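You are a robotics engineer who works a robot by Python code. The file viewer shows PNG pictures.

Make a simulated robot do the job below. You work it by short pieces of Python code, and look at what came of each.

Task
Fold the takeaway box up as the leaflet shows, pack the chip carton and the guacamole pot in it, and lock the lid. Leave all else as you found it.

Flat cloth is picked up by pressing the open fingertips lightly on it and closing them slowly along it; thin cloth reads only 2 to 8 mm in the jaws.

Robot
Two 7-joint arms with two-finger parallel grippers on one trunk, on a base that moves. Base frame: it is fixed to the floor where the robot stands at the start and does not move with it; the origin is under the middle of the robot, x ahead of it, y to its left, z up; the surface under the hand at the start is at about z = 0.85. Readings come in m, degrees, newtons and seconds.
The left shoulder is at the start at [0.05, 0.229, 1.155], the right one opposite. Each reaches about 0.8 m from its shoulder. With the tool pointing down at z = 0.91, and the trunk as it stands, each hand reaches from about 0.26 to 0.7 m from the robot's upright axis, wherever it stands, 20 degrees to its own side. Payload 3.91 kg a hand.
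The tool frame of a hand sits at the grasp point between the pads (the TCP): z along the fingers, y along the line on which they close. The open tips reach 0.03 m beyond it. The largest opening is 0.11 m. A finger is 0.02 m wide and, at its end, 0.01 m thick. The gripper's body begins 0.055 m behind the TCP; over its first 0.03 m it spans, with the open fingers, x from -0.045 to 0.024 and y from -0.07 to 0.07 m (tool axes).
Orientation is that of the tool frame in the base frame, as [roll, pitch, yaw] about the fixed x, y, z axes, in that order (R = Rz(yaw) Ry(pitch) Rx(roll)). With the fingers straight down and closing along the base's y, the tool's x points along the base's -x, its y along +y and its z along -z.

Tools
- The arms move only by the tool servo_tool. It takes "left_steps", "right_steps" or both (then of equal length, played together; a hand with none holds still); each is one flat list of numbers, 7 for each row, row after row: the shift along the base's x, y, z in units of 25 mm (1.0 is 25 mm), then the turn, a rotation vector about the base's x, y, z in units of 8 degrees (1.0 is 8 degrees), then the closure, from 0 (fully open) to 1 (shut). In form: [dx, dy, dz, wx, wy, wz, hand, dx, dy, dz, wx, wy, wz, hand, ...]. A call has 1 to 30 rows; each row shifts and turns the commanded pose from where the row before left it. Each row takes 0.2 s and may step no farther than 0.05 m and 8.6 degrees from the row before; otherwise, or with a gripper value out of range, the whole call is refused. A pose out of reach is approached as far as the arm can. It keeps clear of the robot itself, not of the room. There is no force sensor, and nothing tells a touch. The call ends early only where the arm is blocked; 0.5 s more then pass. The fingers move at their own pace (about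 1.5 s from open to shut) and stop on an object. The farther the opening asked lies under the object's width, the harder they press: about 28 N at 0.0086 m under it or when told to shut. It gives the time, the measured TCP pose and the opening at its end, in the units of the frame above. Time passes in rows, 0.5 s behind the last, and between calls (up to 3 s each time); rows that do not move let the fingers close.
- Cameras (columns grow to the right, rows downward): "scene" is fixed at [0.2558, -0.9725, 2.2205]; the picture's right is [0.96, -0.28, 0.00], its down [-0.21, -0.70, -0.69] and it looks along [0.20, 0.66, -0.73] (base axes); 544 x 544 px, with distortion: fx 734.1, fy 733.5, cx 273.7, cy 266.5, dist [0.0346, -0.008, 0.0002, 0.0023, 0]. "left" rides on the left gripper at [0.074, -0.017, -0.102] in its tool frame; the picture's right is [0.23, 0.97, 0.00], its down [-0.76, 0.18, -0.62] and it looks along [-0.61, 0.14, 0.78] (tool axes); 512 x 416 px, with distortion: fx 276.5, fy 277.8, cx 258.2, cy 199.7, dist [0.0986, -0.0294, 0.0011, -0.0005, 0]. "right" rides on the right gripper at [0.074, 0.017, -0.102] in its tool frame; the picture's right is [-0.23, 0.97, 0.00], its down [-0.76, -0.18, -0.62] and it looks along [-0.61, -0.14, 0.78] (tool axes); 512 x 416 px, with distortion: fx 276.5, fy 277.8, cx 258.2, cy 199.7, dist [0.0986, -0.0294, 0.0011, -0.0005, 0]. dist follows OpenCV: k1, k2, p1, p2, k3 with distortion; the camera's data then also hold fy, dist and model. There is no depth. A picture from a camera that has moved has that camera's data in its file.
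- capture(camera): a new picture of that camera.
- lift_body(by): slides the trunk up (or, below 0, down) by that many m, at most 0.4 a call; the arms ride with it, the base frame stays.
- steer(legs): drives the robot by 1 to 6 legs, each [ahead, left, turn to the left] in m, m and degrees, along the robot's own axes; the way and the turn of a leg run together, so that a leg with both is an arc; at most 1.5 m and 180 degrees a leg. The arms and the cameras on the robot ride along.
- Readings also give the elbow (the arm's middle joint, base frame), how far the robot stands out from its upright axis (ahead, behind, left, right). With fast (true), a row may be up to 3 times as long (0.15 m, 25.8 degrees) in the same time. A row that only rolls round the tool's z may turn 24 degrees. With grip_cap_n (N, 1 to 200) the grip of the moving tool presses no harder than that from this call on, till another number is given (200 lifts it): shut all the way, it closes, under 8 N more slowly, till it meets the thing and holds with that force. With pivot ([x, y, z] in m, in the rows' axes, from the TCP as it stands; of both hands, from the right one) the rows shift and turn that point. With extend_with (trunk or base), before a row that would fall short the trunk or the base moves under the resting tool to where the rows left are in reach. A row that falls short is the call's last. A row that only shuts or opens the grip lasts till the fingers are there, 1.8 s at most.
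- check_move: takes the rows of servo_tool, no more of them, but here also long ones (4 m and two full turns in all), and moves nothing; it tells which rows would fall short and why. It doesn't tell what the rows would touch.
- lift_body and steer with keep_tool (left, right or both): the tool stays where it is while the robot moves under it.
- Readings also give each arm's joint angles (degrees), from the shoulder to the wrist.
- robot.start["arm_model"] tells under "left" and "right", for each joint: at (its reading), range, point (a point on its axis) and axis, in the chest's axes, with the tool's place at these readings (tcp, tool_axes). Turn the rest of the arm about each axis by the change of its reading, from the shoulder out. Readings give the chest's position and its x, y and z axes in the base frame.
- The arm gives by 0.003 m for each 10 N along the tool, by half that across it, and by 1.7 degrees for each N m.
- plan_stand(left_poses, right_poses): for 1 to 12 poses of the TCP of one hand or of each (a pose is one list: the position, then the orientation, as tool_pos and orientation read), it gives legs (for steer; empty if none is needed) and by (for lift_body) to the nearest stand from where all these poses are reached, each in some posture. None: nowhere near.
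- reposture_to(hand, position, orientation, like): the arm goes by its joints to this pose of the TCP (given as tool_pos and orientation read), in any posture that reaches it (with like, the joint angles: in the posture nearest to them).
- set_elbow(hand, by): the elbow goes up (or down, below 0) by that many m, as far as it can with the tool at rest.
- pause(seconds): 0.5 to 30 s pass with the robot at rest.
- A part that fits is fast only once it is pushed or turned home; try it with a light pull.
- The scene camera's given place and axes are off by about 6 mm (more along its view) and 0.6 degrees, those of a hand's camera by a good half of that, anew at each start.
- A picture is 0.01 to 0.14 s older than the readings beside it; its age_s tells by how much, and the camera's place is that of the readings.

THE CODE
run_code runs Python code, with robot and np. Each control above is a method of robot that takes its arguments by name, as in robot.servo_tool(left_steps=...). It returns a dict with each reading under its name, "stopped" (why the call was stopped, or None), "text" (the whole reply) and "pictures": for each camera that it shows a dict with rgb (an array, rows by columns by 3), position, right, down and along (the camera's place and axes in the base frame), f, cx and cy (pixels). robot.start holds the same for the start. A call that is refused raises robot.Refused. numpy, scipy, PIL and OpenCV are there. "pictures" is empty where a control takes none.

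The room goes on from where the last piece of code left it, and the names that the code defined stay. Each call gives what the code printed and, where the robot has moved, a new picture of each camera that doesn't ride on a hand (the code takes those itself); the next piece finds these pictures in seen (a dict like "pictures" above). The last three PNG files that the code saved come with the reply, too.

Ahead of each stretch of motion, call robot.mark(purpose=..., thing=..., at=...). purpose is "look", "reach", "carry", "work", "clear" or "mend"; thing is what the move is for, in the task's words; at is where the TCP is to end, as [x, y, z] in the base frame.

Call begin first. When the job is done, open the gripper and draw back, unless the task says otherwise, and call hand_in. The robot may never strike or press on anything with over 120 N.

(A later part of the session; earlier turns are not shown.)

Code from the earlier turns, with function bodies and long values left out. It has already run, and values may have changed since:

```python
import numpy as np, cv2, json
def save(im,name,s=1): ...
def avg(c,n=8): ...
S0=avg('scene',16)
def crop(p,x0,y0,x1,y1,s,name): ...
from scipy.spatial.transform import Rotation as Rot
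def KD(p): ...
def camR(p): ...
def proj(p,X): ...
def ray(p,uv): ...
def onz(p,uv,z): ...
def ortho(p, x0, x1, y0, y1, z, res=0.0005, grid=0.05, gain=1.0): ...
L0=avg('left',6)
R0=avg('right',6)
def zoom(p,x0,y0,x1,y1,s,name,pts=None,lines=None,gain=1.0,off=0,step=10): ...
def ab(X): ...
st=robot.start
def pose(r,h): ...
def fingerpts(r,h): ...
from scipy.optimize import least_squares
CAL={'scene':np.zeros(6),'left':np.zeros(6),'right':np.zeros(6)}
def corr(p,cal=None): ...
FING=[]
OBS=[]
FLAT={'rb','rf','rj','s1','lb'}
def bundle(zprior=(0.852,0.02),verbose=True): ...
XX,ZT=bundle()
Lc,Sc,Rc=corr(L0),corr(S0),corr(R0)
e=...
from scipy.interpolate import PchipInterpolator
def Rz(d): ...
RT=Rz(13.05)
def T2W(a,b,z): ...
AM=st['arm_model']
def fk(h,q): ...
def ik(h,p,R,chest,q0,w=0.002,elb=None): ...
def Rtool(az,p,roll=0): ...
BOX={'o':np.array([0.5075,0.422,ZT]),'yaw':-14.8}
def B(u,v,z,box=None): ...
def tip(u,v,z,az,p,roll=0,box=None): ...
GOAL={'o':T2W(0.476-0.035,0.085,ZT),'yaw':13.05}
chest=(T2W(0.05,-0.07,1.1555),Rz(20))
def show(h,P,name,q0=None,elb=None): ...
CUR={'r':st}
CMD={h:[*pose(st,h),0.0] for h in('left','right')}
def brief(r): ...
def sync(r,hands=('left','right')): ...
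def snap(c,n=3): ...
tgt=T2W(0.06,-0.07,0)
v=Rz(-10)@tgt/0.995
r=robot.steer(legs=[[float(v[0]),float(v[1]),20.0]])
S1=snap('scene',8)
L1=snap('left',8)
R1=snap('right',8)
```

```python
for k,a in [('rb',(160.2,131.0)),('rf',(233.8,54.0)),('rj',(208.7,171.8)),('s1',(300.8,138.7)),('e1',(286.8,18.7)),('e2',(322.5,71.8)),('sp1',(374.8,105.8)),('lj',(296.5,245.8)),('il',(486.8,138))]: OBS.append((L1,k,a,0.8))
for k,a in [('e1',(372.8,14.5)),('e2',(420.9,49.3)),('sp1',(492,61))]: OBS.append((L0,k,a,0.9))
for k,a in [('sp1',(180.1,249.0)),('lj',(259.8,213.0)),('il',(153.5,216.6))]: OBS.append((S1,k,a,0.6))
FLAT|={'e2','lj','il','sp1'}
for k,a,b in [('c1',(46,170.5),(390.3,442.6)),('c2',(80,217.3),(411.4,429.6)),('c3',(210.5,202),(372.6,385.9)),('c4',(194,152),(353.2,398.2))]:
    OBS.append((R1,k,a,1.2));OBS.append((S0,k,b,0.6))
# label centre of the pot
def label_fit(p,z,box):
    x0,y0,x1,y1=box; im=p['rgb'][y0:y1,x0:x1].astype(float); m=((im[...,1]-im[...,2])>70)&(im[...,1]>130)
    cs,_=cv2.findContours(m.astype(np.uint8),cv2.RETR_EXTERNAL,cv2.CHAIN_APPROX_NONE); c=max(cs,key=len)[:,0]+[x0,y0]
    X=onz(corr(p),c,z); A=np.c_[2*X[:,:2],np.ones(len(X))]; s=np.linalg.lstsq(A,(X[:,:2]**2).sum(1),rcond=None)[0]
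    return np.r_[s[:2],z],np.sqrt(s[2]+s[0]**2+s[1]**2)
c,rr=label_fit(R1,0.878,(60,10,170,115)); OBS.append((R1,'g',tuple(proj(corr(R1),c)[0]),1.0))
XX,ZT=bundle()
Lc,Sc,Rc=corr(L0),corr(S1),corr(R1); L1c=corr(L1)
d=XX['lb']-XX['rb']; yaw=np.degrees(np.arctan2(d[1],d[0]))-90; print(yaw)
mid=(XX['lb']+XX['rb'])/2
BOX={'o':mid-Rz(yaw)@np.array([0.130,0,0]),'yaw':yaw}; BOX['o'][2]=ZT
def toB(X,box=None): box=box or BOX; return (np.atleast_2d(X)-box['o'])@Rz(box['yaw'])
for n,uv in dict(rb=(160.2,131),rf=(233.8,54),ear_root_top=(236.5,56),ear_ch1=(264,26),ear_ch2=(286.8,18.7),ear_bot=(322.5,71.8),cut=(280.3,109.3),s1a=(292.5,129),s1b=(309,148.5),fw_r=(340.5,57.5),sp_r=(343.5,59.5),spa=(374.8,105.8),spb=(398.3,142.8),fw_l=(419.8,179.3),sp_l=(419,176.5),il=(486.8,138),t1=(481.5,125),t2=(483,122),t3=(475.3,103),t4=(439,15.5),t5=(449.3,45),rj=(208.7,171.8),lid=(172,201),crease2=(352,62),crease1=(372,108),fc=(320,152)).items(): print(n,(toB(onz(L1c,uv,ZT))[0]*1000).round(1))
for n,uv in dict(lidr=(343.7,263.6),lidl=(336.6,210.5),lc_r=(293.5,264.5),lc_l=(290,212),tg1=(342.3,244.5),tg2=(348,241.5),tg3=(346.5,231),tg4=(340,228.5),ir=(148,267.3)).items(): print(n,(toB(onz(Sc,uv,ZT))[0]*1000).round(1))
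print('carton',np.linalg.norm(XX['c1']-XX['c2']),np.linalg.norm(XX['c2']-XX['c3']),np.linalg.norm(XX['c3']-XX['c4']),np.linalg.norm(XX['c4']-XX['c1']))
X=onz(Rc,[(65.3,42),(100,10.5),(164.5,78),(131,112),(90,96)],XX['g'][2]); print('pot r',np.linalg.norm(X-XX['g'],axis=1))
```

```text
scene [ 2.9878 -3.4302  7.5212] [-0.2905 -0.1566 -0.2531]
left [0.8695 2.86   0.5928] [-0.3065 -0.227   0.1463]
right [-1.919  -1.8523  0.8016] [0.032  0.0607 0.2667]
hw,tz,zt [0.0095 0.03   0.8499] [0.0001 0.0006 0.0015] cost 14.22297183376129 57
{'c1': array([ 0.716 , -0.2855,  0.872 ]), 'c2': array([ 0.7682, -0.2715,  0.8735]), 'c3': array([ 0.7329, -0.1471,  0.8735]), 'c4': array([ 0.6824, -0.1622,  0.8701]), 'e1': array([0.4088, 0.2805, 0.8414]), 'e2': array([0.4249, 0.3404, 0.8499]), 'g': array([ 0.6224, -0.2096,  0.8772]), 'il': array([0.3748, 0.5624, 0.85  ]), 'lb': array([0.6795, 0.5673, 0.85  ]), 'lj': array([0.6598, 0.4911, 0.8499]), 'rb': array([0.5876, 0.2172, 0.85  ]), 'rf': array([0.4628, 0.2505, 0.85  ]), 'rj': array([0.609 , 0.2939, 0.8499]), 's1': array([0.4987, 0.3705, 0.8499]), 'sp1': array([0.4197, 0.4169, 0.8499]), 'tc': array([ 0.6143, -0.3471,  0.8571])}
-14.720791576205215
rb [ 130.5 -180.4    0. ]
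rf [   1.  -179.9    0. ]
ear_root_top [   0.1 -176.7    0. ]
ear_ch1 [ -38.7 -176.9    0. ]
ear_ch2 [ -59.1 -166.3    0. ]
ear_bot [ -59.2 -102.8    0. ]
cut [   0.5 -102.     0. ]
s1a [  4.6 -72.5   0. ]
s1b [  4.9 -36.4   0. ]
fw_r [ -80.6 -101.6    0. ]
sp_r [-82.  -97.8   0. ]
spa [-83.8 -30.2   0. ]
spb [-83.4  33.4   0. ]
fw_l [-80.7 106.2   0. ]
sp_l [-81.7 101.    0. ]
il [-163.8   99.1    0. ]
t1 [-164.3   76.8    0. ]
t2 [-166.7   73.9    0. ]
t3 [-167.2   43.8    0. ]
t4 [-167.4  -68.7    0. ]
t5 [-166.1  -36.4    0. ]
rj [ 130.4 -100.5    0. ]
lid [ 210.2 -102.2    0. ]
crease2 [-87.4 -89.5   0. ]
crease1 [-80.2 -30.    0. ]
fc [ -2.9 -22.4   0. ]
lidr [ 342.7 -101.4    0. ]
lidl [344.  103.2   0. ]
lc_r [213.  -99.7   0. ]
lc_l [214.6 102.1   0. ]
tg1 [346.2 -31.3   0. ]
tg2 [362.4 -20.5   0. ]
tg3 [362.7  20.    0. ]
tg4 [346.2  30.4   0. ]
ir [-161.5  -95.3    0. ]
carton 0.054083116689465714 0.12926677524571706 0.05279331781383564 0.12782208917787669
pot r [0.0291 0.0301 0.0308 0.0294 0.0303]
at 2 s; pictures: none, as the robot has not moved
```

```python
def plan(h,wps,start=None):
    """wps: list of (p,R,closure,rows to get there). smooth path, one pose per row"""
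    s=start or CMD[h]
    ps=[s[0]]+[w[0] for w in wps]; Rs=[s[1]]+[w[1] for w in wps]; cs=[s[2]]+[w[2] for w in wps]
    ts=np.r_[0,np.cumsum([w[3] for w in wps])]
    qs=[Rot.from_matrix(R).as_quat() for R in Rs]
    for i in range(1,len(qs)):
        if qs[i]@qs[i-1]<0: qs[i]=-qs[i]
    Y=np.c_[np.array(ps),np.array(qs),cs]
    from scipy.interpolate import CubicHermiteSpline
    d=PchipInterpolator(ts,Y).derivative()(ts); d[0]=0.5*(Y[1]-Y[0])/(ts[1]-ts[0]); d[-1]=0.3*(Y[-1]-Y[-2])/(ts[-1]-ts[-2])
    Z=CubicHermiteSpline(ts,Y,d)(np.arange(1,ts[-1]+1))
    return [(z[:3],Rot.from_quat(z[3:7]).as_matrix(),float(np.clip(z[7],0,1))) for z in Z]
def torows(h,path):
    p,R,_=CMD[h]; out=[]
    for q,Q,c in path:
        out+=list((q-p)/0.025)+list(np.degrees(Rot.from_matrix(Q@R.T).as_rotvec())/8)+[c]; p,R=q,Q
    return [float(x) for x in out]
def pad(L,R):
    n=max(len(L or []),len(R or []))
    f=lambda P:None if not P else list(P)+[P[-1]]*(n-len(P))
    return f(L),f(R)
def stats(h,path):
    a=np.array(torows(h,path)).reshape(-1,7); return len(a),round(np.linalg.norm(a[:,:3],axis=1).max()*.025,4),round(np.linalg.norm(a[:,3:6],axis=1).max()*8,2)
def check(left=None,right=None):
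    left,right=pad(left,right); kw={}
    for h,P in(('left',left),('right',right)):
        if P: print(h,stats(h,P)); kw[h+'_steps']=torows(h,P[:30])
    t=robot.check_move(**kw)['text']; print(t); return t
def go(left=None,right=None,quiet=False,**opt):
    left,right=pad(left,right); n=len(left or right)
    for i in range(0,n,30):
        kw={}
        for h,P in(('left',left),('right',right)):
            if P: kw[h+'_steps']=torows(h,P[i:i+30])
        r=robot.servo_tool(**kw,**opt)
        for h,P in(('left',left),('right',right)):
            if P: CMD[h]=list(P[i:i+30][-1])
        CUR['r']=r
        if r.get('stopped'): print(r['text']); break
    if not quiet: brief(r)
    return r
def cl(g): return float(np.clip(1-g/0.11,0,1))
def mark(purpose,thing,p): robot.mark(purpose=purpose,thing=thing,at=[round(float(x),4) for x in p])
def chest_now():
    r=CUR['r']; return np.array(r['chest position']),np.array(r['chest axes']).T
def simarm(h,path,every=3,q=None):
    q=np.array(CUR['r'][h+'_joint angles']) if q is None else q
    for i,(p,R,c) in enumerate(path):
        q,ep,er,pts=ik(h,p,R,chest_now(),q)
        if i%every==every-1 or i==len(path)-1: print(i,q.round(0),'err %.3f %.1f'%(ep,er),'elb',(RT.T@pts[3]).round(3),'wr',(RT.T@pts[5]).round(3))
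    return q
BOX['o']=BOX['o']+Rz(BOX['yaw'])@np.array([-0.001,0,0]); BOX['o'][2]=0.851
HU,HV=0.063,0.025
PL=plan('left',[(*tip(HU-0.005,HV-0.01,0.04,0,90),cl(0.095),8),(*tip(HU,HV,0.008,0,90),cl(0.095),3)])
check(left=PL); simarm('left',PL)
```

```text
left (11, np.float64(0.038), np.float64(6.08))
every row is in reach
2 [  82.   36.  -66.   82.   80. -108.   30.] err 0.000 0.0 elb [0.316 0.363 1.126] wr [0.559 0.21  1.215]
5 [ 80.  31. -71.  57.  75. -97.  -6.] err 0.000 0.0 elb [0.334 0.337 1.115] wr [0.624 0.266 1.146]
8 [ 79.  23. -72.  38.  73. -90. -21.] err 0.000 0.0 elb [0.352 0.304 1.105] wr [0.652 0.289 1.098]
10 [ 78.  21. -73.  32.  73. -87. -24.] err 0.000 0.0 elb [0.357 0.291 1.099] wr [0.657 0.293 1.079]
at 2 s; pictures: scene
```

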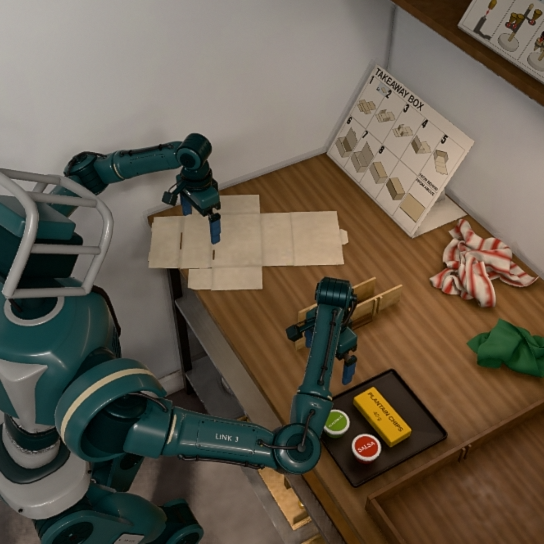

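```python
mark('reach','takeaway box',tip(HU,HV,0,0,90)[0])
r=go(left=PL); r2=r
L2=snap('left',4); S2=snap('scene',6)
lines=[]
OUT=[(-.079,-.102),(0,-.102),(-.058,-.103),(-.058,-.166),(-.04,-.177),(0,-.177),(0,-.18),(.131,-.18),(.131,-.101),(.212,-.101),(.344,-.102),(.344,-.03),(.362,-.02),(.362,.02),(.344,.03),(.344,.102),(.212,.101),(.131,.101),(.131,.18),(0,.18),(0,.177),(-.04,.177),(-.058,.166),(-.058,.103),(0,.102),(-.079,.102),(-.08,.098),(-.162,.097),(-.162,-.097),(-.08,-.098),(-.079,-.102)]
def dens(P,n=8):
    P=np.array(P); return np.concatenate([np.linspace(a,b,n,endpoint=False) for a,b in zip(P[:-1],P[1:])]+[P[-1:]])
def outline(p,box=None): return [proj(corr(p),dens([B(u,v,0,box) for u,v in OUT]))]
zoom(L2,0,0,512,300,2.5,'a.png',lines=outline(L2),pts=proj(corr(L2),[B(.006,v,0) for v in(-.0725,-.0365,.0365,.0725)]),step=20)
zoom(S2,135,165,365,305,6,'c.png',gain=1.5,lines=outline(S2),pts=proj(corr(S2),fingerpts(r,'left')))
```

```text
left [0.5734 0.4346 0.8881] dev mm [-0.7  0.9 -0.9] deg [-0.1  0.3 -0.1] gap 0.0948 q [79.2, 20.9, -77.2, 31.8, 77.3, -86.4, -24.7] elbowT [0.358 0.289 1.102]
right [ 0.638  -0.1105  0.9797] dev mm [ 0.5  0.  -0.4] deg [-0.   0.3  0.1] gap 0.1099 q [64.8, 38.3, -49.1, 89.5, 68.4, -112.9, 39.7] elbowT [ 0.391 -0.442  1.059]
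t 4.1 chest [0.0726, -0.055, 1.1562] [0.0729, -0.058, 20.0]
at 4 s; pictures: scene, a.png, c.png
```

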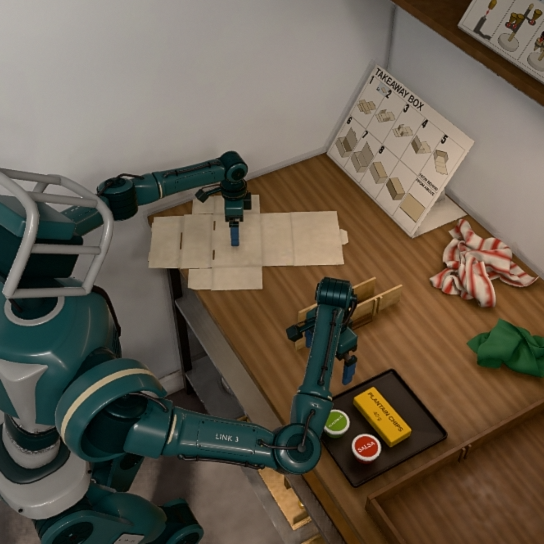

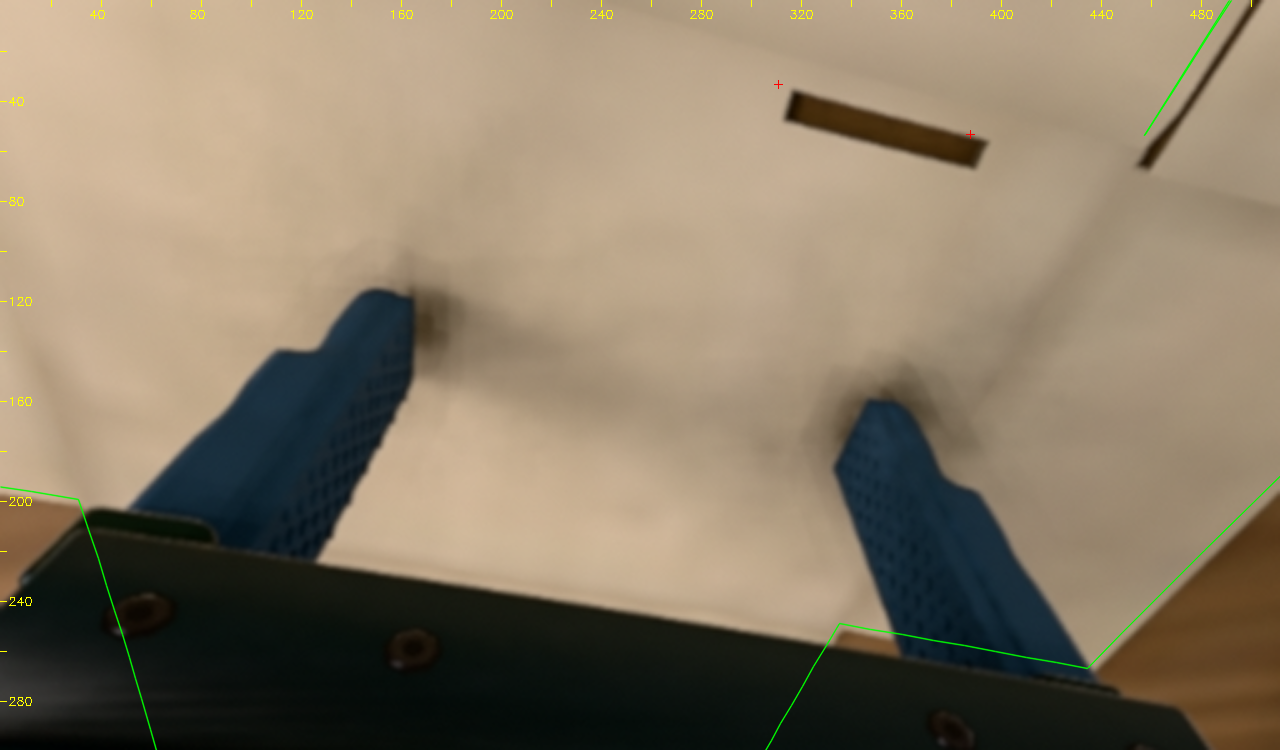

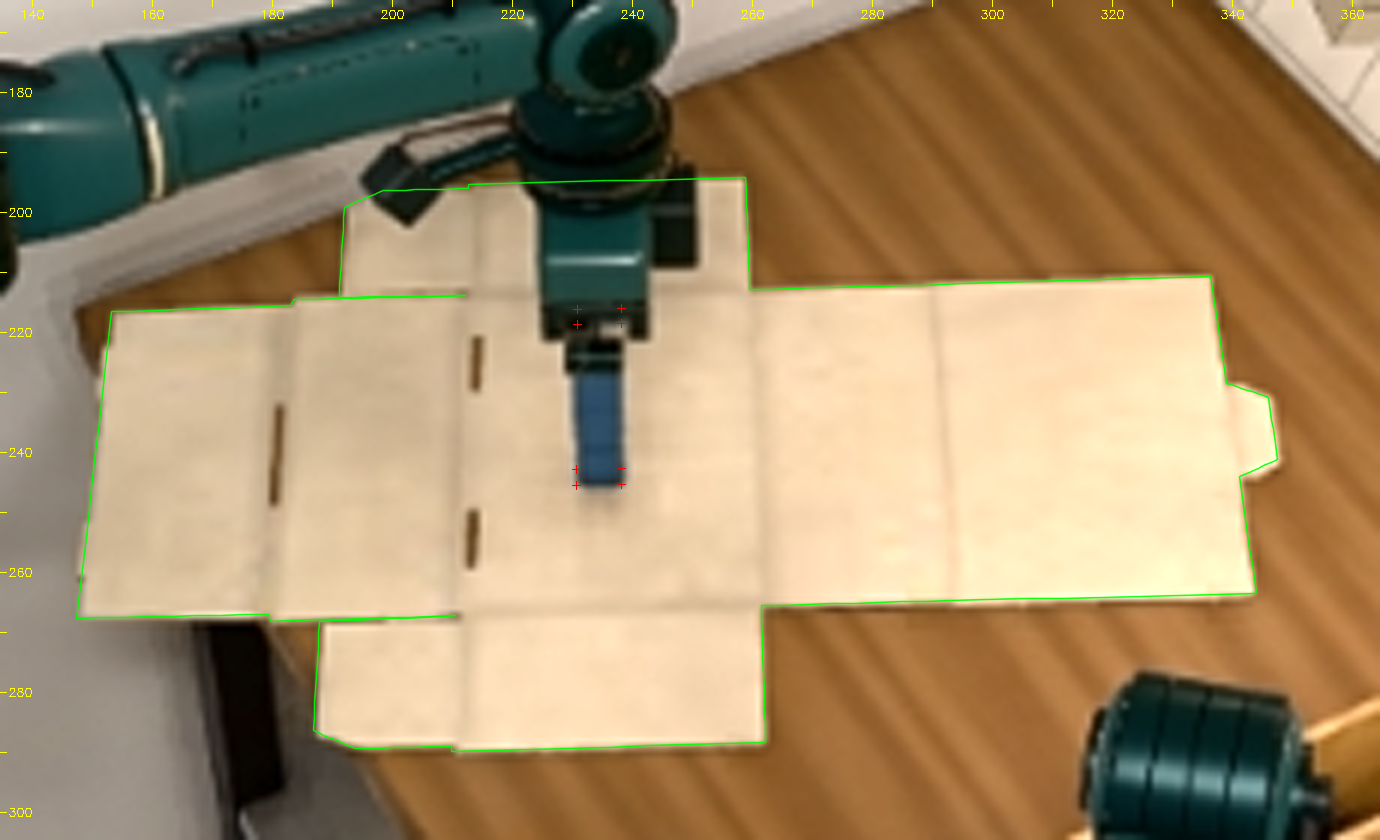

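```python
def bundle(zprior=(0.852,0.02),verbose=True):
    ids=sorted({o[1] for o in OBS}); pics=[]
    for o in OBS:
        if o[0]['name']!='scene' and not any(o[0] is p for p in pics): pics.append(o[0])
    X0=[]
    for k in ids:
        o=[o for o in OBS if o[1]==k][0]; X0.append(onz(o[0],o[2],0.855)[0])
    n=len(pics); x0=np.r_[np.zeros(18),0.0095,0.03,0.855,np.zeros(6*n),np.ravel(X0)]
    def res(x):
        cal={'scene':x[:6],'left':x[6:12],'right':x[12:18]}; hw,tz,zt=x[18:21]; D=x[21:21+6*n].reshape(-1,6); X=dict(zip(ids,x[21+6*n:].reshape(-1,3)))
        r=[x[:6]/np.r_[.005,.005,.01,[np.radians(.5)]*3],x[6:12]/np.r_[[.002]*3,[np.radians(.3)]*3],x[12:18]/np.r_[[.002]*3,[np.radians(.3)]*3],[(hw-.0095)/.001,(tz-.03)/.0007,(zt-zprior[0])/zprior[1]],(D/np.r_[[.0007]*3,[np.radians(.15)]*3]).ravel()]
        for p,rd,h,(sx,sy,t),uv,s in FING:
            P_,R_=pose(rd,h); Xf=P_+R_@np.array([sx*hw,sy*(rd[h+'_finger_gap']/2+t),tz])
            r.append((proj(corr(p,cal),Xf)[0]-uv)/s)
        cache={}
        for p,k,uv,s in OBS:
            if id(p) not in cache:
                j=[i for i,q in enumerate(pics) if q is p]
                cache[id(p)]=corr(p,{p['name']:cal[p['name']]+(D[j[0]] if j else 0)})
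            r.append((proj(cache[id(p)],X[k])[0]-uv)/s)
        r.append([(X[k][2]-zt)/0.0005 for k in ids if k in FLAT])
        return np.concatenate(r)
    s=least_squares(res,x0,x_scale=0.001); x=s.x
    cov=np.linalg.inv(s.jac.T@s.jac)
    CAL.update({'scene':x[:6],'left':x[6:12],'right':x[12:18]})
    X=dict(zip(ids,x[21+6*n:].reshape(-1,3)))
    if verbose:
        for k in CAL: print(k,CAL[k][:3]*1000,np.degrees(CAL[k][3:]))
        print('hw,tz,zt',x[18:21],np.sqrt(np.diag(cov))[18:21],'cost',s.cost,len(s.fun)-len(x)); print((x[21:21+6*n].reshape(-1,6)*[1e3,1e3,1e3,57.3,57.3,57.3]).round(2))
    return X,x[20]
OBS+= [(L2,'s2',(353.7,51.3),0.8),(L0,'s2',(470.5,160.9),0.7),(S2,'s2',(214.0,225.1),0.5),(L2,'lj',(334,251.5),1.2),(L2,'lb',(437.5,268),1.5),(L2,'cl',(457,66.5),1.0),(L0,'cl',(497.8,173),0.8)]
FLAT|={'s2','cl'}
FING.append((S2,r2,'left',(0,-1,0.009),(234.6,245.6),0.6))
for uv,sx,sy in [((164.8,118.3),1,-1),((164.5,150),-1,-1),((346.5,159.3),1,1),((333,186.8),-1,1)]: FING.append((L2,r2,'left',(sx,sy,0),uv,1.0))
XX,ZT=bundle()
d=XX['lb']-XX['rb']; yaw=np.degrees(np.arctan2(d[1],d[0]))-90; print(yaw)
mid=(XX['lb']+XX['rb'])/2
BOX={'o':mid-Rz(yaw)@np.array([0.131,0,0]),'yaw':yaw}; BOX['o'][2]=ZT; print(BOX)
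for k in sorted(XX): print(k,(toB(XX[k])[0]*1000).round(1),XX[k])
print(toB(pose(r2,'left')[0]))
print((toB(onz(corr(L2),[(317,35.8),(313,47.5),(394.5,56),(390,67),(400,50)],ZT))*1000).round(1))
e=np.r_[onz(corr(L0),[[20,24],[120,28],[260,31.5],[340,32]],ZT-0.002),onz(corr(R0),[[180,176],[250,146],[330,110],[480,36]],ZT-0.002),onz(corr(L1),[[212,2],[263,26],[305,44],[338,58]],ZT-0.002)]
print(ab(e))
```

```text
scene [ 1.5237 -1.4006  7.9772] [-0.3824 -0.2137 -0.2367]
left [1.2261 1.0332 0.6359] [ 0.1061 -0.1413  0.2441]
right [-1.9449 -1.7592  0.7108] [0.0372 0.0483 0.2715]
hw,tz,zt [0.0094 0.0298 0.8519] [0.0001 0.0006 0.0014] cost 45.63157178720969 77
[[ 0.43  0.26  0.07  0.05 -0.11 -0.04]
 [ 0.05  0.14 -0.02  0.03 -0.01 -0.01]
 [-0.26 -0.05  0.05 -0.02  0.1  -0.05]
 [ 0.11  0.14  0.05  0.03 -0.02  0.01]
 [-0.07 -0.28 -0.3  -0.02 -0.   -0.  ]]
-14.676166452080224
{'o': array([0.507 , 0.4259, 0.8519]), 'yaw': np.float64(-14.676166452080224)}
c1 [ 382.5 -634.8   20.5] [ 0.7162 -0.285   0.8724]
c2 [ 429.4 -608.    22.1] [ 0.7684 -0.271   0.8739]
c3 [ 363.7 -496.8   22.1] [ 0.7331 -0.1468  0.874 ]
c4 [ 318.7 -524.1   18.8] [ 0.6826 -0.1619  0.8707]
cl [  3.5 103.3  -0. ] [0.5366 0.525  0.8518]
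e1 [ -56.9 -166.4   -5. ] [0.4098 0.2793 0.8469]
e2 [ -56.7 -104.1   -0. ] [0.4258 0.3396 0.8519]
g [ 272.8 -585.2   25.8] [ 0.6227 -0.2093  0.8777]
il [-160.2   96.3    0. ] [0.3765 0.5597 0.8519]
lb [131.  181.4  -0.1] [0.6797 0.5682 0.8518]
lj [132.  100.2   0. ] [0.6602 0.4894 0.8519]
rb [ 131.  -181.4    0.1] [0.5878 0.2173 0.8519]
rf [   2.3 -180.9    0. ] [0.4634 0.2504 0.8519]
rj [ 132.4 -101.9    0. ] [0.6093 0.2938 0.8519]
s1 [  6.6 -56.3   0. ] [0.4992 0.3698 0.8519]
s2 [ 7.1 56.1 -0. ] [0.5282 0.4784 0.8518]
sp1 [-81.  -31.9  -0. ] [0.4206 0.4156 0.8519]
tc [ 299.6 -720.3    6. ] [ 0.6143 -0.3468  0.8578]
[[0.062  0.0252 0.0362]]
[[ 5.7 38.5  0. ]
 [10.1 38.4  0. ]
 [ 5.7 74.5  0. ]
 [10.  75.   0. ]
 [ 3.1 75.6  0. ]]
[[ 0.475  -0.1625]
 [ 0.4748 -0.0689]
 [ 0.4745  0.0691]
 [ 0.4751  0.149 ]
 [ 0.4776 -0.4607]
 [ 0.4785 -0.3834]
 [ 0.4786 -0.3083]
 [ 0.4753 -0.2024]
 [ 0.4752  0.1084]
 [ 0.4754  0.1601]
 [ 0.4746  0.2062]
 [ 0.4742  0.2448]]
at 4 s; pictures: none, as the robot has not moved
```

```python
p,R,c=CMD['left']; p=p.copy(); p[2]=0.852+0.03-0.002
r=go(left=plan('left',[(p,R,c,2)]))
L3=snap('left',2); zoom(L3,0,0,512,300,2.5,'a.png',step=20)
```

```text
left [0.5751 0.4335 0.8825] dev mm [ 1.  -0.2  2.5] deg [ 0.1  0.2 -0.1] gap 0.0947 q [78.6, 20.6, -77.2, 31.1, 77.0, -85.6, -25.0] elbowT [0.359 0.291 1.102]
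right [ 0.6375 -0.1108  0.9802] dev mm [ 0.  -0.3  0.1] deg [0.  0.2 0.1] gap 0.1099 q [64.7, 38.3, -49.1, 89.5, 68.4, -112.9, 39.7] elbowT [ 0.391 -0.442  1.059]
t 4.8 chest [0.072, -0.0553, 1.1564] [0.0729, -0.058, 20.0]
at 5 s; pictures: scene, a.png
```

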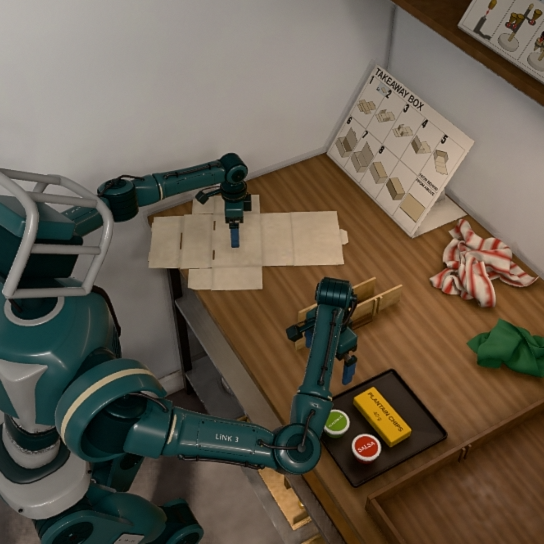

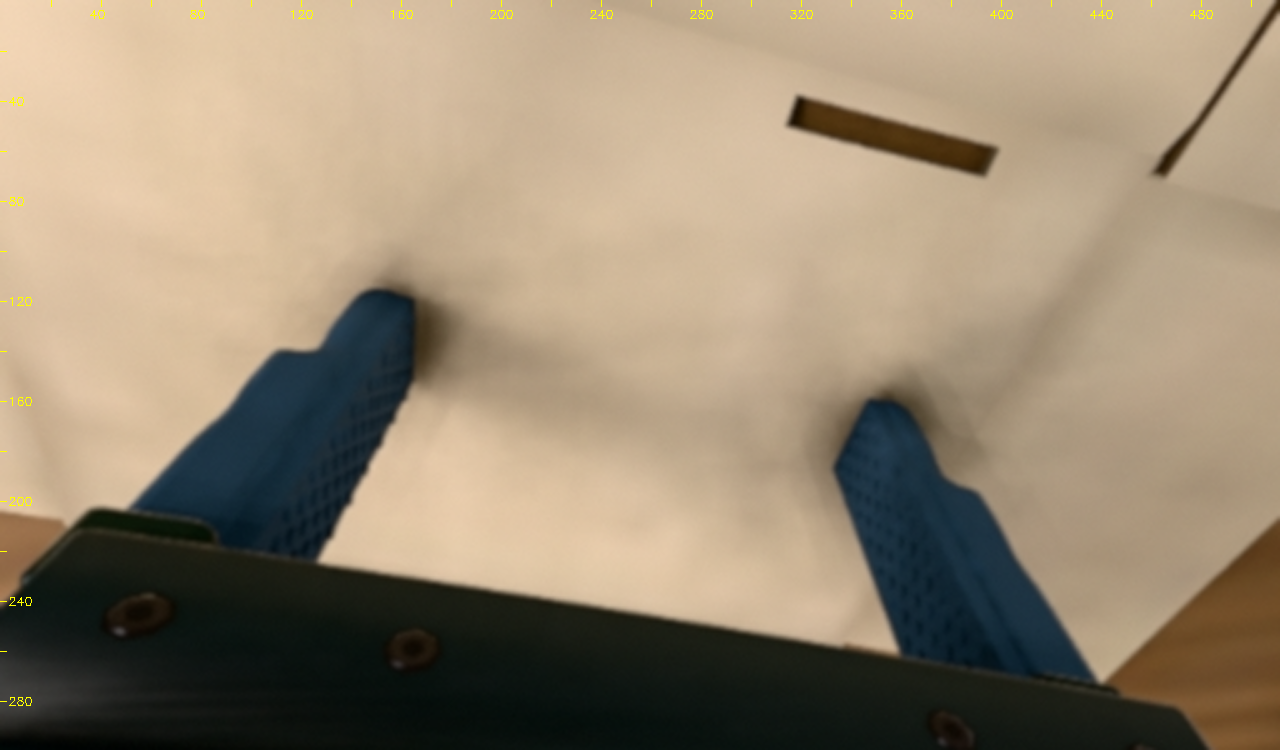

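```python
Lq=corr(L0); P_,R_=pose(st,'left'); cp=R_.T@(Lq['position']-P_)
for uv in [(149.3,115),(130,111.5),(118,121),(107,135),(88,136),(62,160),(23,198),(0,197)]:
    d=R_.T@ray(Lq,uv)[0]; t=(0.0095-cp[0])/d[0]; X=cp+t*d; print(uv,'thick %.4f z %.4f'%(-X[1]-0.055,X[2]))
def grip_pts(gap,h='right'):
    P=[]
    for z in np.r_[np.arange(0.03,-0.056,-0.002)]:
        t=0.0095 if z>0.010 else (0.0095+(0.010-z)/0.008*0.0065 if z>0.002 else 0.016+(0.002-z)*0.09)
        for sy in(-1,1):
            for x in(-.01,-.005,0,.005,.01):
                for f in (0,.5,1):
                    if abs(x)==.01 or f!=.5 or z==0.03: P.append((x,sy*(gap/2+f*t),z))
    F=np.array(P)
    Bd=np.array([(x,y,z) for x in np.linspace(-.045,.024,8) for y in np.linspace(-.07,.07,15) for z in np.linspace(-.055,-.115,5)])
    sy=0.017 if h=='right' else -0.017
    C=np.array([(.074+a,sy+b,-.102+c) for a in(-.02,0,.02) for b in(-.02,0,.02) for c in(-.03,-.01,.01)])
    W=np.array([(.05*np.cos(a),.05*np.sin(a),z) for a in np.arange(0,6.28,.5) for z in np.arange(-.12,-.25,-.02)])
    return F,np.r_[Bd,C,W]
def side_angle(P,sgn,box,gap=0,h='right'):
    F,Bd=grip_pts(gap,h); X=toB(P[0]+F@P[1].T,box); Y=toB(P[0]+Bd@P[1].T,box)
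    out=sgn*X[:,1]-0.102; zz=X[:,2]; rr=np.hypot(out,zz)
    m=((X[:,0]>0)&(X[:,0]<.131)&(rr<.079))|((X[:,0]<=0)&(X[:,0]>-.04)&(rr<.075))
    A=np.r_[X,Y]; AT=(P[0]+np.r_[F,Bd]@P[1].T)@RT
    clr=np.hypot(np.maximum(0.475-AT[:,0],0),np.maximum(AT[:,2]-0.8505,0)).min()
    if not m.any(): return 'no contact; table clr %.3f'%clr
    a=np.degrees(np.arctan2(zz,out)+0.002/rr); a[~m]=-999; i=a.argmax()
    return 'phi %.0f r %.3f u %.3f  s %.3f  table clr %.3f'%(a[i],rr[i],X[i,0],0.03-F[i,2],clr)
GOAL={'o':T2W(0.475-0.036,0.085,0.8525),'yaw':13.05}
RS=[(0.004,-0.188,-0.006),(0.016,-0.166,-0.032),(0.016,-0.165,-0.016),(0.017,-0.163,0.0),(0.021,-0.159,0.016),(0.03,-0.151,0.032),(0.04,-0.136,0.045),(0.048,-0.116,0.054),(0.052,-0.098,0.056),(0.055,-0.084,0.054)]
for w in RS: print(w,side_angle(tip(*w,65,50,box=GOAL),-1,GOAL))
```

```text
(149.3, 115) thick 0.0006 z 0.0316
(130, 111.5) thick 0.0089 z 0.0306
(118, 121) thick 0.0099 z 0.0189
(107, 135) thick 0.0091 z 0.0054
(88, 136) thick 0.0144 z 0.0017
(62, 160) thick 0.0144 z -0.0165
(23, 198) thick 0.0138 z -0.0370
(0, 197) thick 0.0186 z -0.0380
(0.004, -0.188, -0.006) phi 3 r 0.078 u 0.002  s 0.002  table clr 0.020
(0.016, -0.166, -0.032) phi 7 r 0.075 u -0.008  s 0.042  table clr 0.008
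(0.016, -0.165, -0.016) phi 17 r 0.079 u 0.001  s 0.040  table clr 0.008
(0.017, -0.163, 0.0) phi 27 r 0.074 u -0.004  s 0.034  table clr 0.010
(0.021, -0.159, 0.016) phi 39 r 0.078 u 0.001  s 0.032  table clr 0.015
(0.03, -0.151, 0.032) phi 50 r 0.078 u 0.013  s 0.026  table clr 0.028
(0.04, -0.136, 0.045) phi 68 r 0.056 u 0.035  s 0.000  table clr 0.041
(0.048, -0.116, 0.054) phi 89 r 0.061 u 0.043  s 0.000  table clr 0.050
(0.052, -0.098, 0.056) phi 105 r 0.064 u 0.047  s 0.000  table clr 0.052
(0.055, -0.084, 0.054) phi 117 r 0.067 u 0.050  s 0.000  table clr 0.050
at 5 s; pictures: none, as the robot has not moved
```

```python
BOX['o'][2]=0.8525
rel=toB(CMD['left'][0])[0]; print(rel)
def holdpose(box): return B(*rel,box=box),Rz(box['yaw'])@Rtool(0,90)
pg,Rg=holdpose(GOAL); p0,R0_,c=CMD['left']
def dragpose(f,g): return p0+(pg-p0)*f, Rz((GOAL['yaw']-BOX['yaw'])*g)@R0_
PL=plan('left',[(*dragpose(0.55,0.7),c,8)])
Rmid=RT@Rtool(35,72)
PR=plan('right',[(T2W(0.50,-0.235,0.96),Rmid,0.8,8)])
check(PL,PR)
mark('carry','takeaway box',pg)
r=go(PL,PR)
L4=snap('left',2); S4=snap('scene',6)
def boxfrom(r):
    p,R=pose(r,'left'); y=np.degrees(np.arctan2(-R[1,0],-R[0,0])); o=p-Rz(y)@rel; o[2]=0.8525; return {'o':o,'yaw':y}
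bx=boxfrom(r); print(bx)
zoom(L4,0,0,512,300,2.5,'a.png',step=20)
zoom(S4,135,185,385,355,5,'c.png',gain=1.5,lines=outline(S4,bx))
```

```text
[0.0629 0.0245 0.0275]
left (8, np.float64(0.0214), np.float64(3.15))
right (8, np.float64(0.0161), np.float64(5.39))
every row is in reach
left [0.5135 0.3159 0.8824] dev mm [-0.2 -0.3  2.4] deg [0.2 0.  0.1] gap 0.0947 q [73.8, 34.2, -79.3, 78.0, 76.5, -88.8, 27.4] elbowT [0.32  0.352 1.089]
right [ 0.5393 -0.1164  0.9594] dev mm [-0.8 -0.4 -0.6] deg [-0.2 -0.1 -0.1] gap 0.022 q [56.7, 58.9, -54.5, 125.2, 70.3, -89.2, 30.8] elbowT [ 0.319 -0.53   1.07 ]
t 6.8 chest [0.0734, -0.0549, 1.1554] [0.073, -0.058, 20.0]
{'o': array([0.4528, 0.2862, 0.8525]), 'yaw': np.float64(4.800000000000012)}
at 7 s; pictures: scene, a.png, c.png
```

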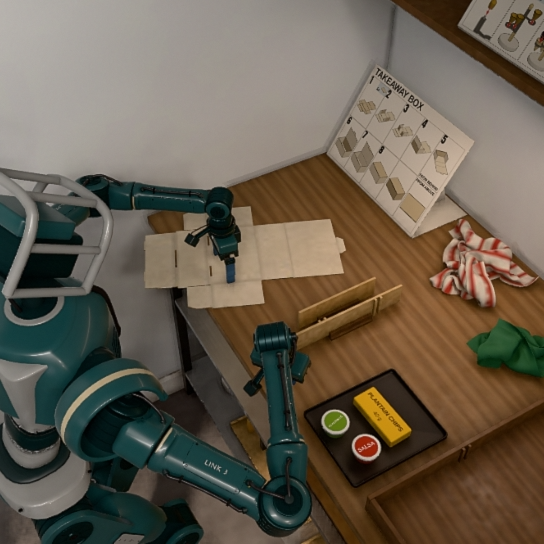

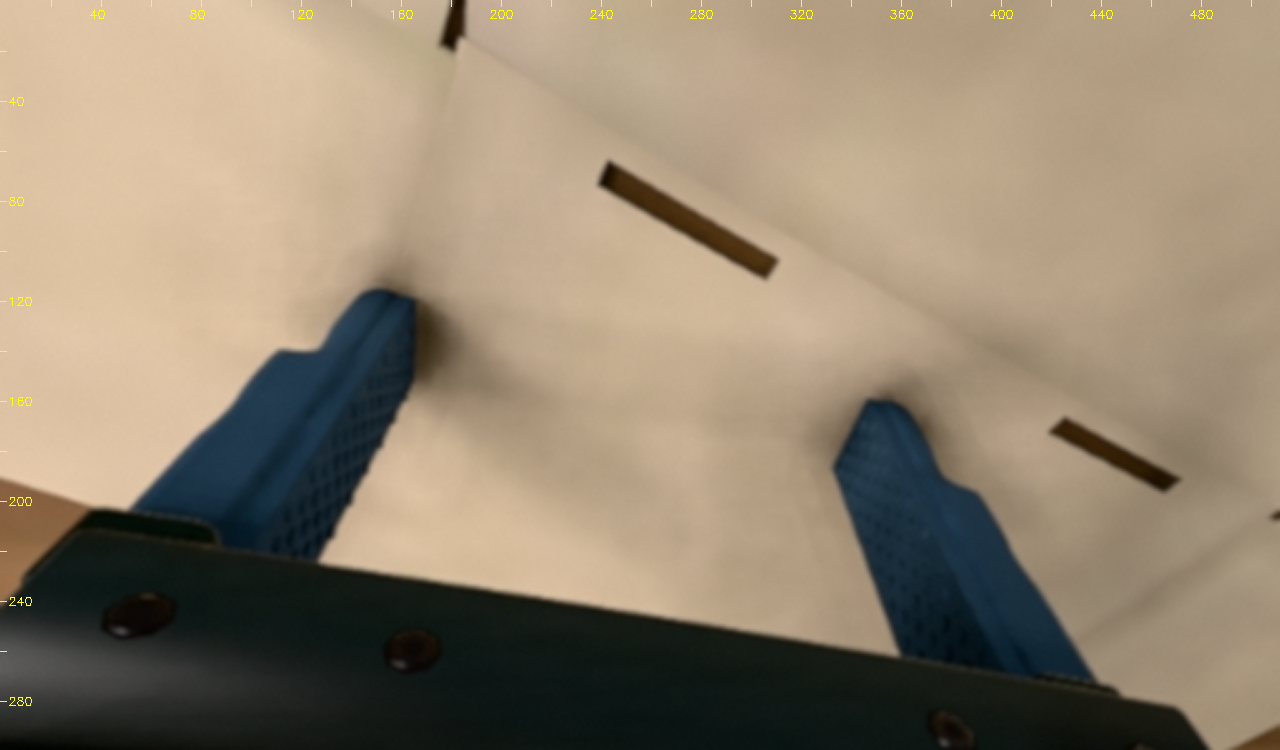

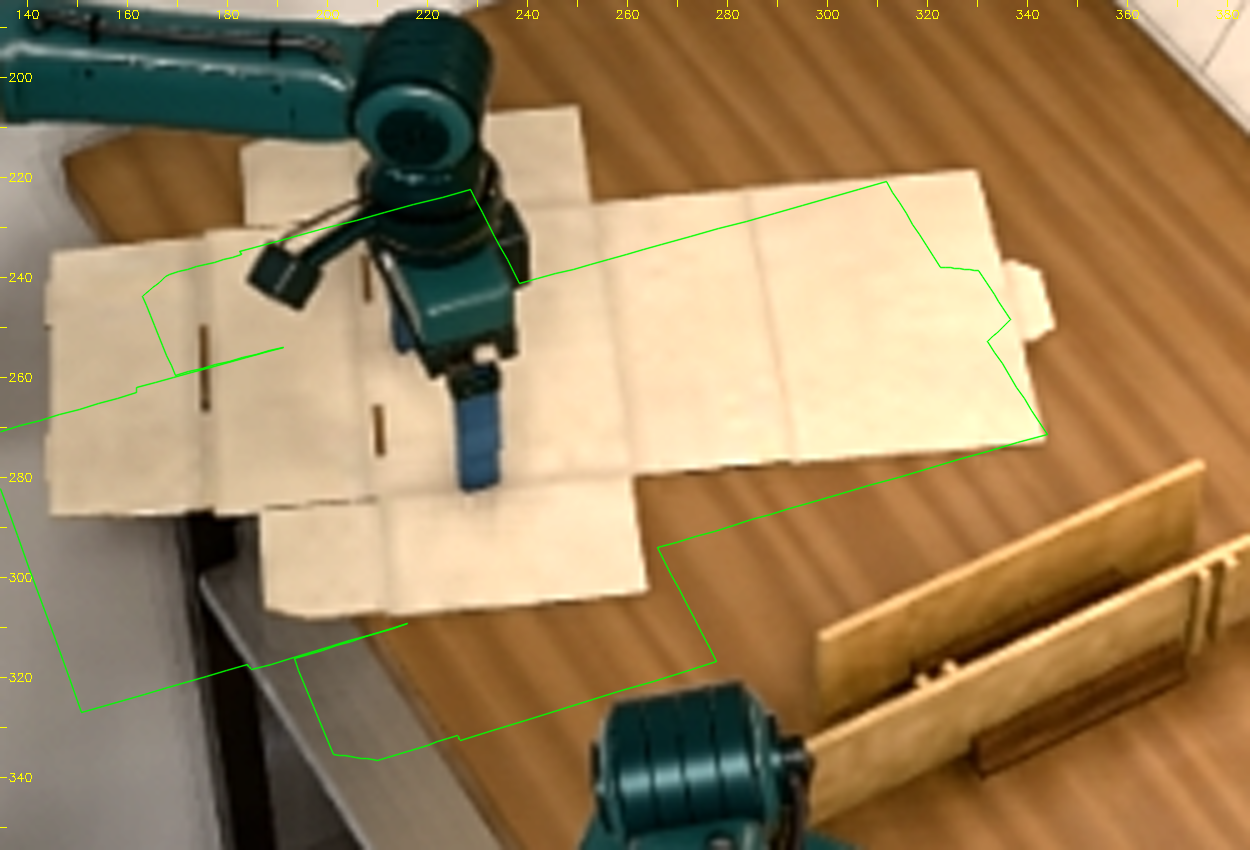

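```python
def fitbox(obs,box0):
    def f(x):
        b={'o':np.array([x[0],x[1],0.8525]),'yaw':x[2]}
        return np.concatenate([(proj(corr(p),B(*X,box=b))[0]-uv)*w for p,X,uv,w in obs])
    s=least_squares(f,[*box0['o'][:2],box0['yaw']],x_scale=[.001,.001,.3]); print('resid',s.fun.round(1))
    b={'o':np.array([s.x[0],s.x[1],0.8525]),'yaw':s.x[2]}; print(b,'table frame',RT.T@b['o'],b['yaw']-13.05); return b
BOX=fitbox([(L4,(.0073,-.0562,0),(275,87.5),.3),(L4,(.0073,.0562,0),(445.5,181.3),.3),(S4,(.131,-.1814,0),(264,303),1),(S4,(.131,.1814,0),(250,205.6),1),(S4,(.344,-.102,0),(343.7,272.7),1),(S4,(.344,.102,0),(329.8,218.4),1)],BOX)
def tclr(P,gap,h='right'):
    F,Bd=grip_pts(gap,h); out=[]
    for Q in (F,Bd):
        AT=(P[0]+Q@P[1].T)@RT; out.append(round(float(np.hypot(np.maximum(0.475-AT[:,0],0),np.maximum(AT[:,2]-0.8505,0)).min()),4))
    return out
EU,EV,EAZ=-0.034,-0.150,75
def earpose(box,back=0):
    p,R=tip(EU,EV,-0.001,EAZ,0,90,box=box); return p-back*R[:,2],R
print(tclr(earpose(BOX),0.04),tclr(earpose(GOAL),0.0))
pre=earpose(BOX,0.045)
mid=(T2W(0.425,-0.10,0.905),RT@Rtool(48,33,55))
PR=plan('right',[(*mid,cl(0.04),8),(*pre,cl(0.04),7),(*earpose(BOX),cl(0.04),3)])
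print([tclr(P,0.04) for P in PR])
check(right=PR); q=simarm('right',PR); q=simarm('right',plan('right',[(*earpose(GOAL),1,8)],start=PR[-1]),q=q)
```

```text
resid [-0.5  0.3  0.4  0.7 -0.3  0.4 -0.4  0.1 -0.3 -0.2 -0.   0.3]
{'o': array([0.4807, 0.3705, 0.8525]), 'yaw': np.float64(-10.08787005214076)} table frame [0.5519 0.2524 0.8525] -23.137870052140762
[0.0054, 0.0304] [0.0603, 0.0485]
[[0.0723, 0.145], [0.065, 0.1319], [0.0566, 0.1163], [0.0475, 0.102], [0.0398, 0.0922], [0.0366, 0.0853], [0.0341, 0.0773], [0.0311, 0.0678], [0.0294, 0.0574], [0.0305, 0.0516], [0.0337, 0.0548], [0.0359, 0.0586], [0.0367, 0.0607], [0.0359, 0.0606], [0.0332, 0.0582], [0.025, 0.0499], [0.013, 0.038], [0.0054, 0.0304]]
right (18, np.float64(0.0289), np.float64(8.89))
every row is in reach
2 [ 47.  61. -52. 133.  62. -75.  49.] err 0.000 0.0 elb [ 0.296 -0.537  1.052] wr [ 0.409 -0.265  1.109]
5 [ 28.  57. -51. 141.  34. -60.  77.] err 0.000 0.0 elb [ 0.263 -0.528  0.999] wr [ 0.347 -0.244  1.049]
8 [ 10.  43. -50. 138.   7. -50.  92.] err 0.000 0.0 elb [ 0.214 -0.482  0.923] wr [ 0.311 -0.204  0.987]
11 [ -5.  23. -47. 121.  -7. -22.  99.] err 0.000 0.0 elb [ 0.141 -0.4    0.865] wr [ 0.297 -0.146  0.902]
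14 [ -7.   7. -45. 105. -10.  -5. 100.] err 0.000 0.0 elb [ 0.116 -0.32   0.847] wr [ 0.298 -0.081  0.851]
17 [ -1.   2. -46.  97. -10.  -5. 100.] err 0.000 0.0 elb [ 0.144 -0.284  0.845] wr [ 0.326 -0.045  0.851]
2 [  4.  23. -52. 107.  -1.  -1. 107.] err 0.000 0.0 elb [ 0.18  -0.392  0.865] wr [ 0.332 -0.133  0.851]
5 [  9.  46. -59. 113.   4.  14. 117.] err 0.000 0.0 elb [ 0.21  -0.496  0.933] wr [ 0.343 -0.239  0.851]
7 [ 11.  54. -61. 113.   4.  22. 120.] err 0.000 0.0 elb [ 0.214 -0.522  0.963] wr [ 0.348 -0.277  0.851]
at 7 s; pictures: scene
```

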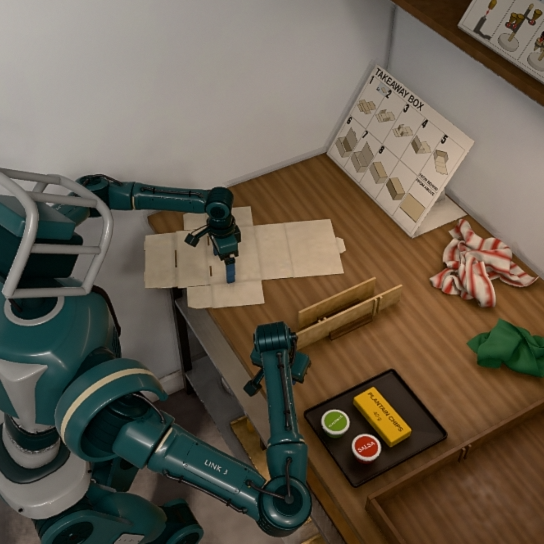

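```python
EU=-0.037
pre=earpose(BOX,0.045)
PR=plan('right',[(*mid,cl(0.04),9),(*pre,cl(0.04),8)])
print(stats('right',PR))
mark('mend','takeaway box',earpose(BOX)[0])
r=go(right=PR)
R5=snap('right',3)
zoom(R5,0,0,512,330,2.5,'a.png',lines=outline(R5),step=20)
```

```text
(17, np.float64(0.0276), np.float64(7.78))
left [0.5133 0.3157 0.8823] dev mm [-0.4 -0.5  2.3] deg [0.1 0.  0.2] gap 0.0946 q [73.8, 34.2, -79.2, 78.1, 76.7, -88.9, 27.5] elbowT [0.318 0.349 1.084]
right [0.3866 0.1624 0.8515] dev mm [ 0.4  1.  -0. ] deg [-0.1 -0.2 -0. ] gap 0.039 q [0.2, 13.3, -54.4, 104.9, -61.8, -11.6, 159.1] elbowT [ 0.156 -0.345  0.851]
t 11.2 chest [0.073, -0.055, 1.1544] [0.0729, -0.058, 20.0]
at 11 s; pictures: scene, a.png
```

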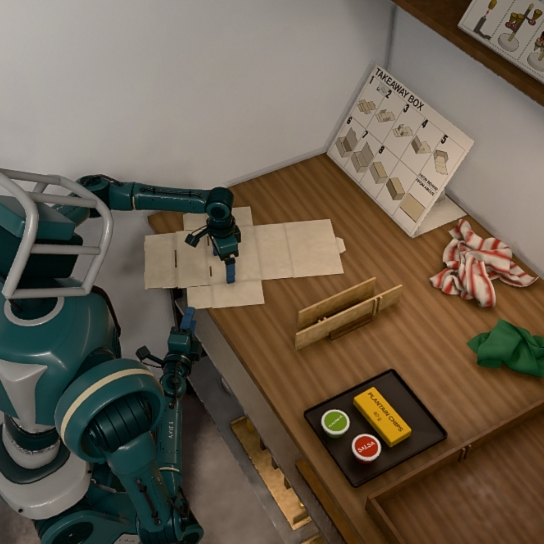

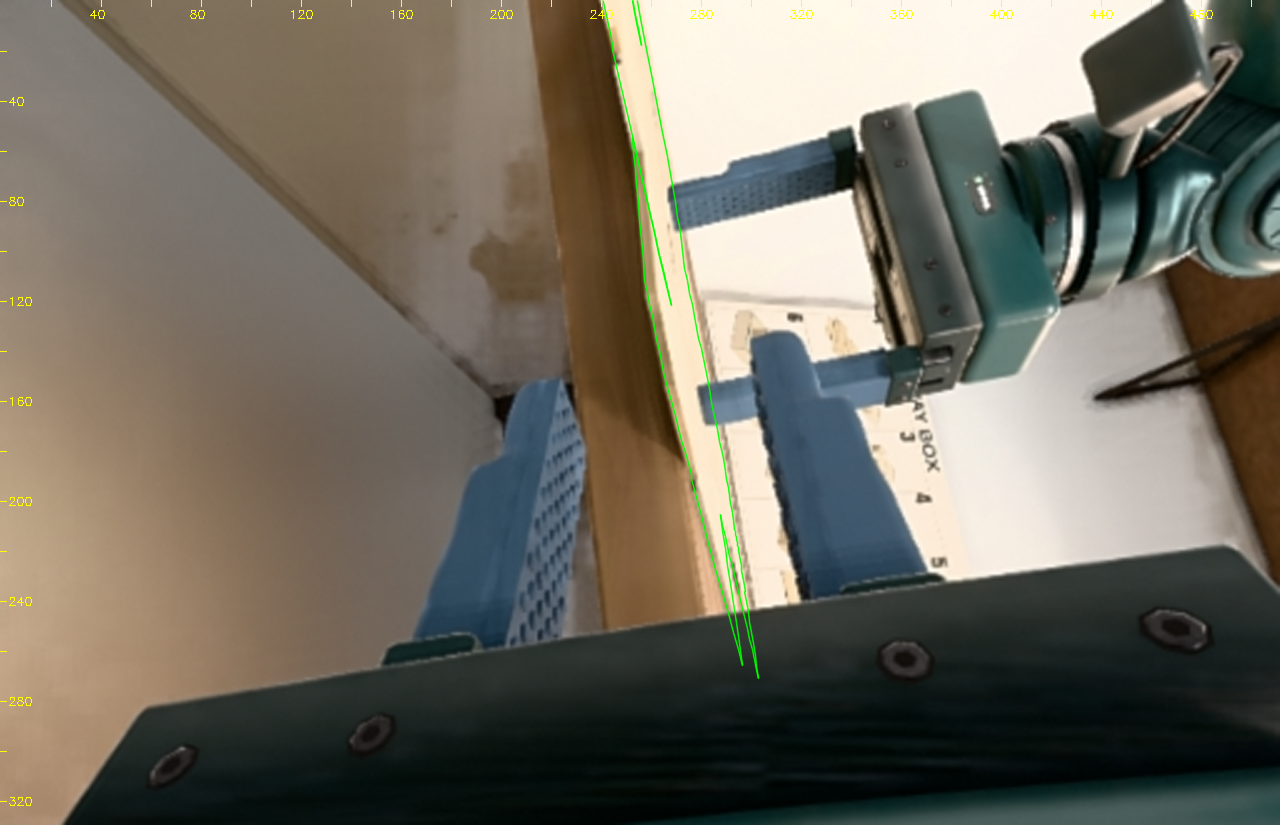

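```python
PR=plan('right',[(*earpose(BOX),cl(0.028),3)])
PR+= [(*earpose(BOX),1.0)]*3
p,R,c=CMD['left']
PL=[(p,R,c)]*4+[(p+[0,0,0.006],R,c),(p+[0,0,0.016],R,c)]
check(PL,PR)
r=go(PL,PR)
def boxmix(f,g):
    # base centre moves by f, yaw by g
    c0=B(.065,0,0);c1=B(.065,0,0,GOAL); y=BOX['yaw']+(GOAL['yaw']-BOX['yaw'])*g
    return {'o':c0+(c1-c0)*f-Rz(y)@np.array([.065,0,0]),'yaw':y}
HU,HV=0.064,0.04
PR=plan('right',[(*earpose(boxmix(.5,.6)),1,6),(*earpose(GOAL),1,6)])
PL=plan('left',[(*tip(HU,0.0,0.02,0,90,box=boxmix(.5,.6)),cl(.085),6),(*tip(HU,HV,0.012,0,90,box=GOAL),cl(.075),6)])
print([tclr(P,0) for P in PR]); check(PL,PR)
R6=snap('right',2); zoom(R6,0,0,512,330,2,'a.png',step=20)
```

```text
left (6, np.float64(0.01), np.float64(0.0))
right (6, np.float64(0.019), np.float64(0.0))
every row is in reach
left [0.5139 0.3159 0.8968] dev mm [ 0.2 -0.3  0.8] deg [ 0.1  0.2 -0.1] gap 0.0951 q [75.0, 34.3, -78.5, 78.5, 77.3, -90.5, 27.5] elbowT [0.321 0.354 1.091]
right [0.4054 0.2028 0.8507] dev mm [ 0.1  0.7 -0.8] deg [0.2 0.1 0.5] gap 0.0022 q [5.5, 7.1, -54.4, 97.0, -57.5, -10.5, 155.8] elbowT [ 0.178 -0.311  0.85 ]
t 13.8 chest [0.0732, -0.055, 1.1544] [0.0729, -0.058, 20.0]
[[0.0107, 0.0333], [0.0143, 0.0333], [0.0185, 0.0334], [0.0232, 0.0338], [0.0281, 0.0345], [0.0328, 0.0358], [0.0381, 0.038], [0.0441, 0.041], [0.0504, 0.0443], [0.0561, 0.0475], [0.0606, 0.05], [0.0633, 0.0515]]
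left (12, np.float64(0.0133), np.float64(2.16))
right (12, np.float64(0.0214), np.float64(2.73))
every row is in reach
at 14 s; pictures: scene, a.png
```

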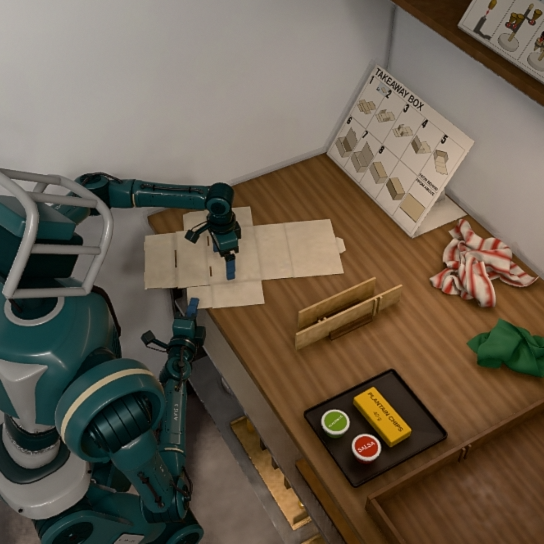

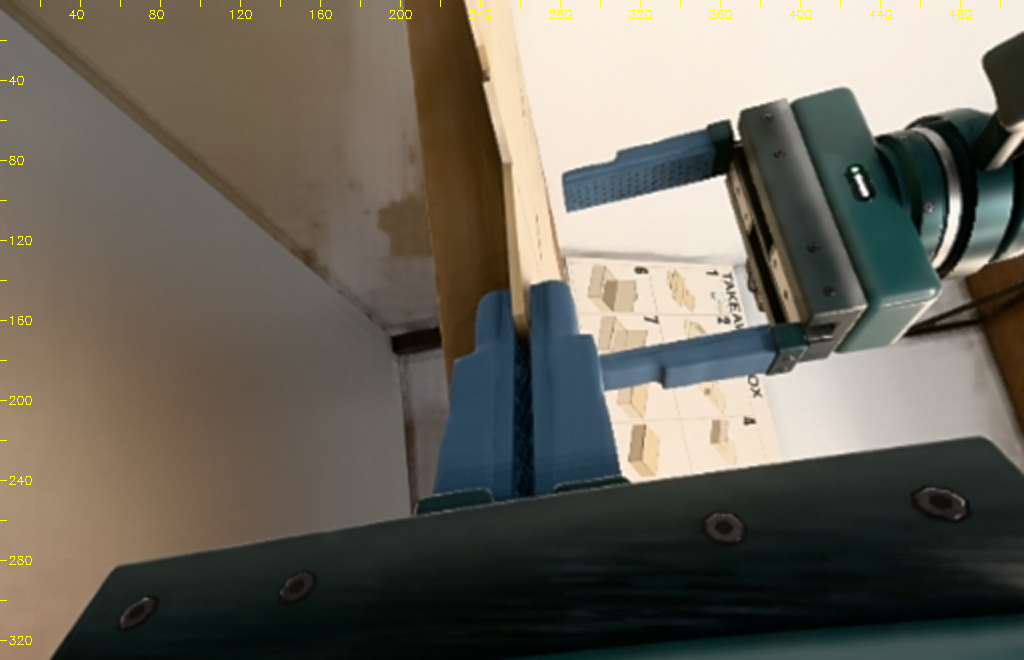

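```python
mark('carry','takeaway box',earpose(GOAL)[0])
r=go(PL[:6],PR[:6])
S6=snap('scene',4)
zoom(S6,115,185,385,375,5,'c.png',gain=1.5,lines=outline(S6,boxmix(.5,.6)))
```

```text
left [0.5077 0.278  0.9023] dev mm [ 0.5  0.2 -0.2] deg [-0.2  0.2 -0.1] gap 0.085 q [75.8, 32.8, -79.6, 83.6, 78.2, -91.2, 33.2] elbowT [0.324 0.343 1.09 ]
right [0.4097 0.0905 0.8522] dev mm [-0.9 -1.5  0.7] deg [-0.  -0.1  0.3] gap 0.0022 q [4.7, 31.2, -51.4, 109.8, -42.3, 5.9, 154.9] elbowT [ 0.191 -0.433  0.884]
t 15.9 chest [0.0747, -0.0561, 1.1542] [0.0729, -0.058, 20.0]
at 16 s; pictures: scene, c.png
```

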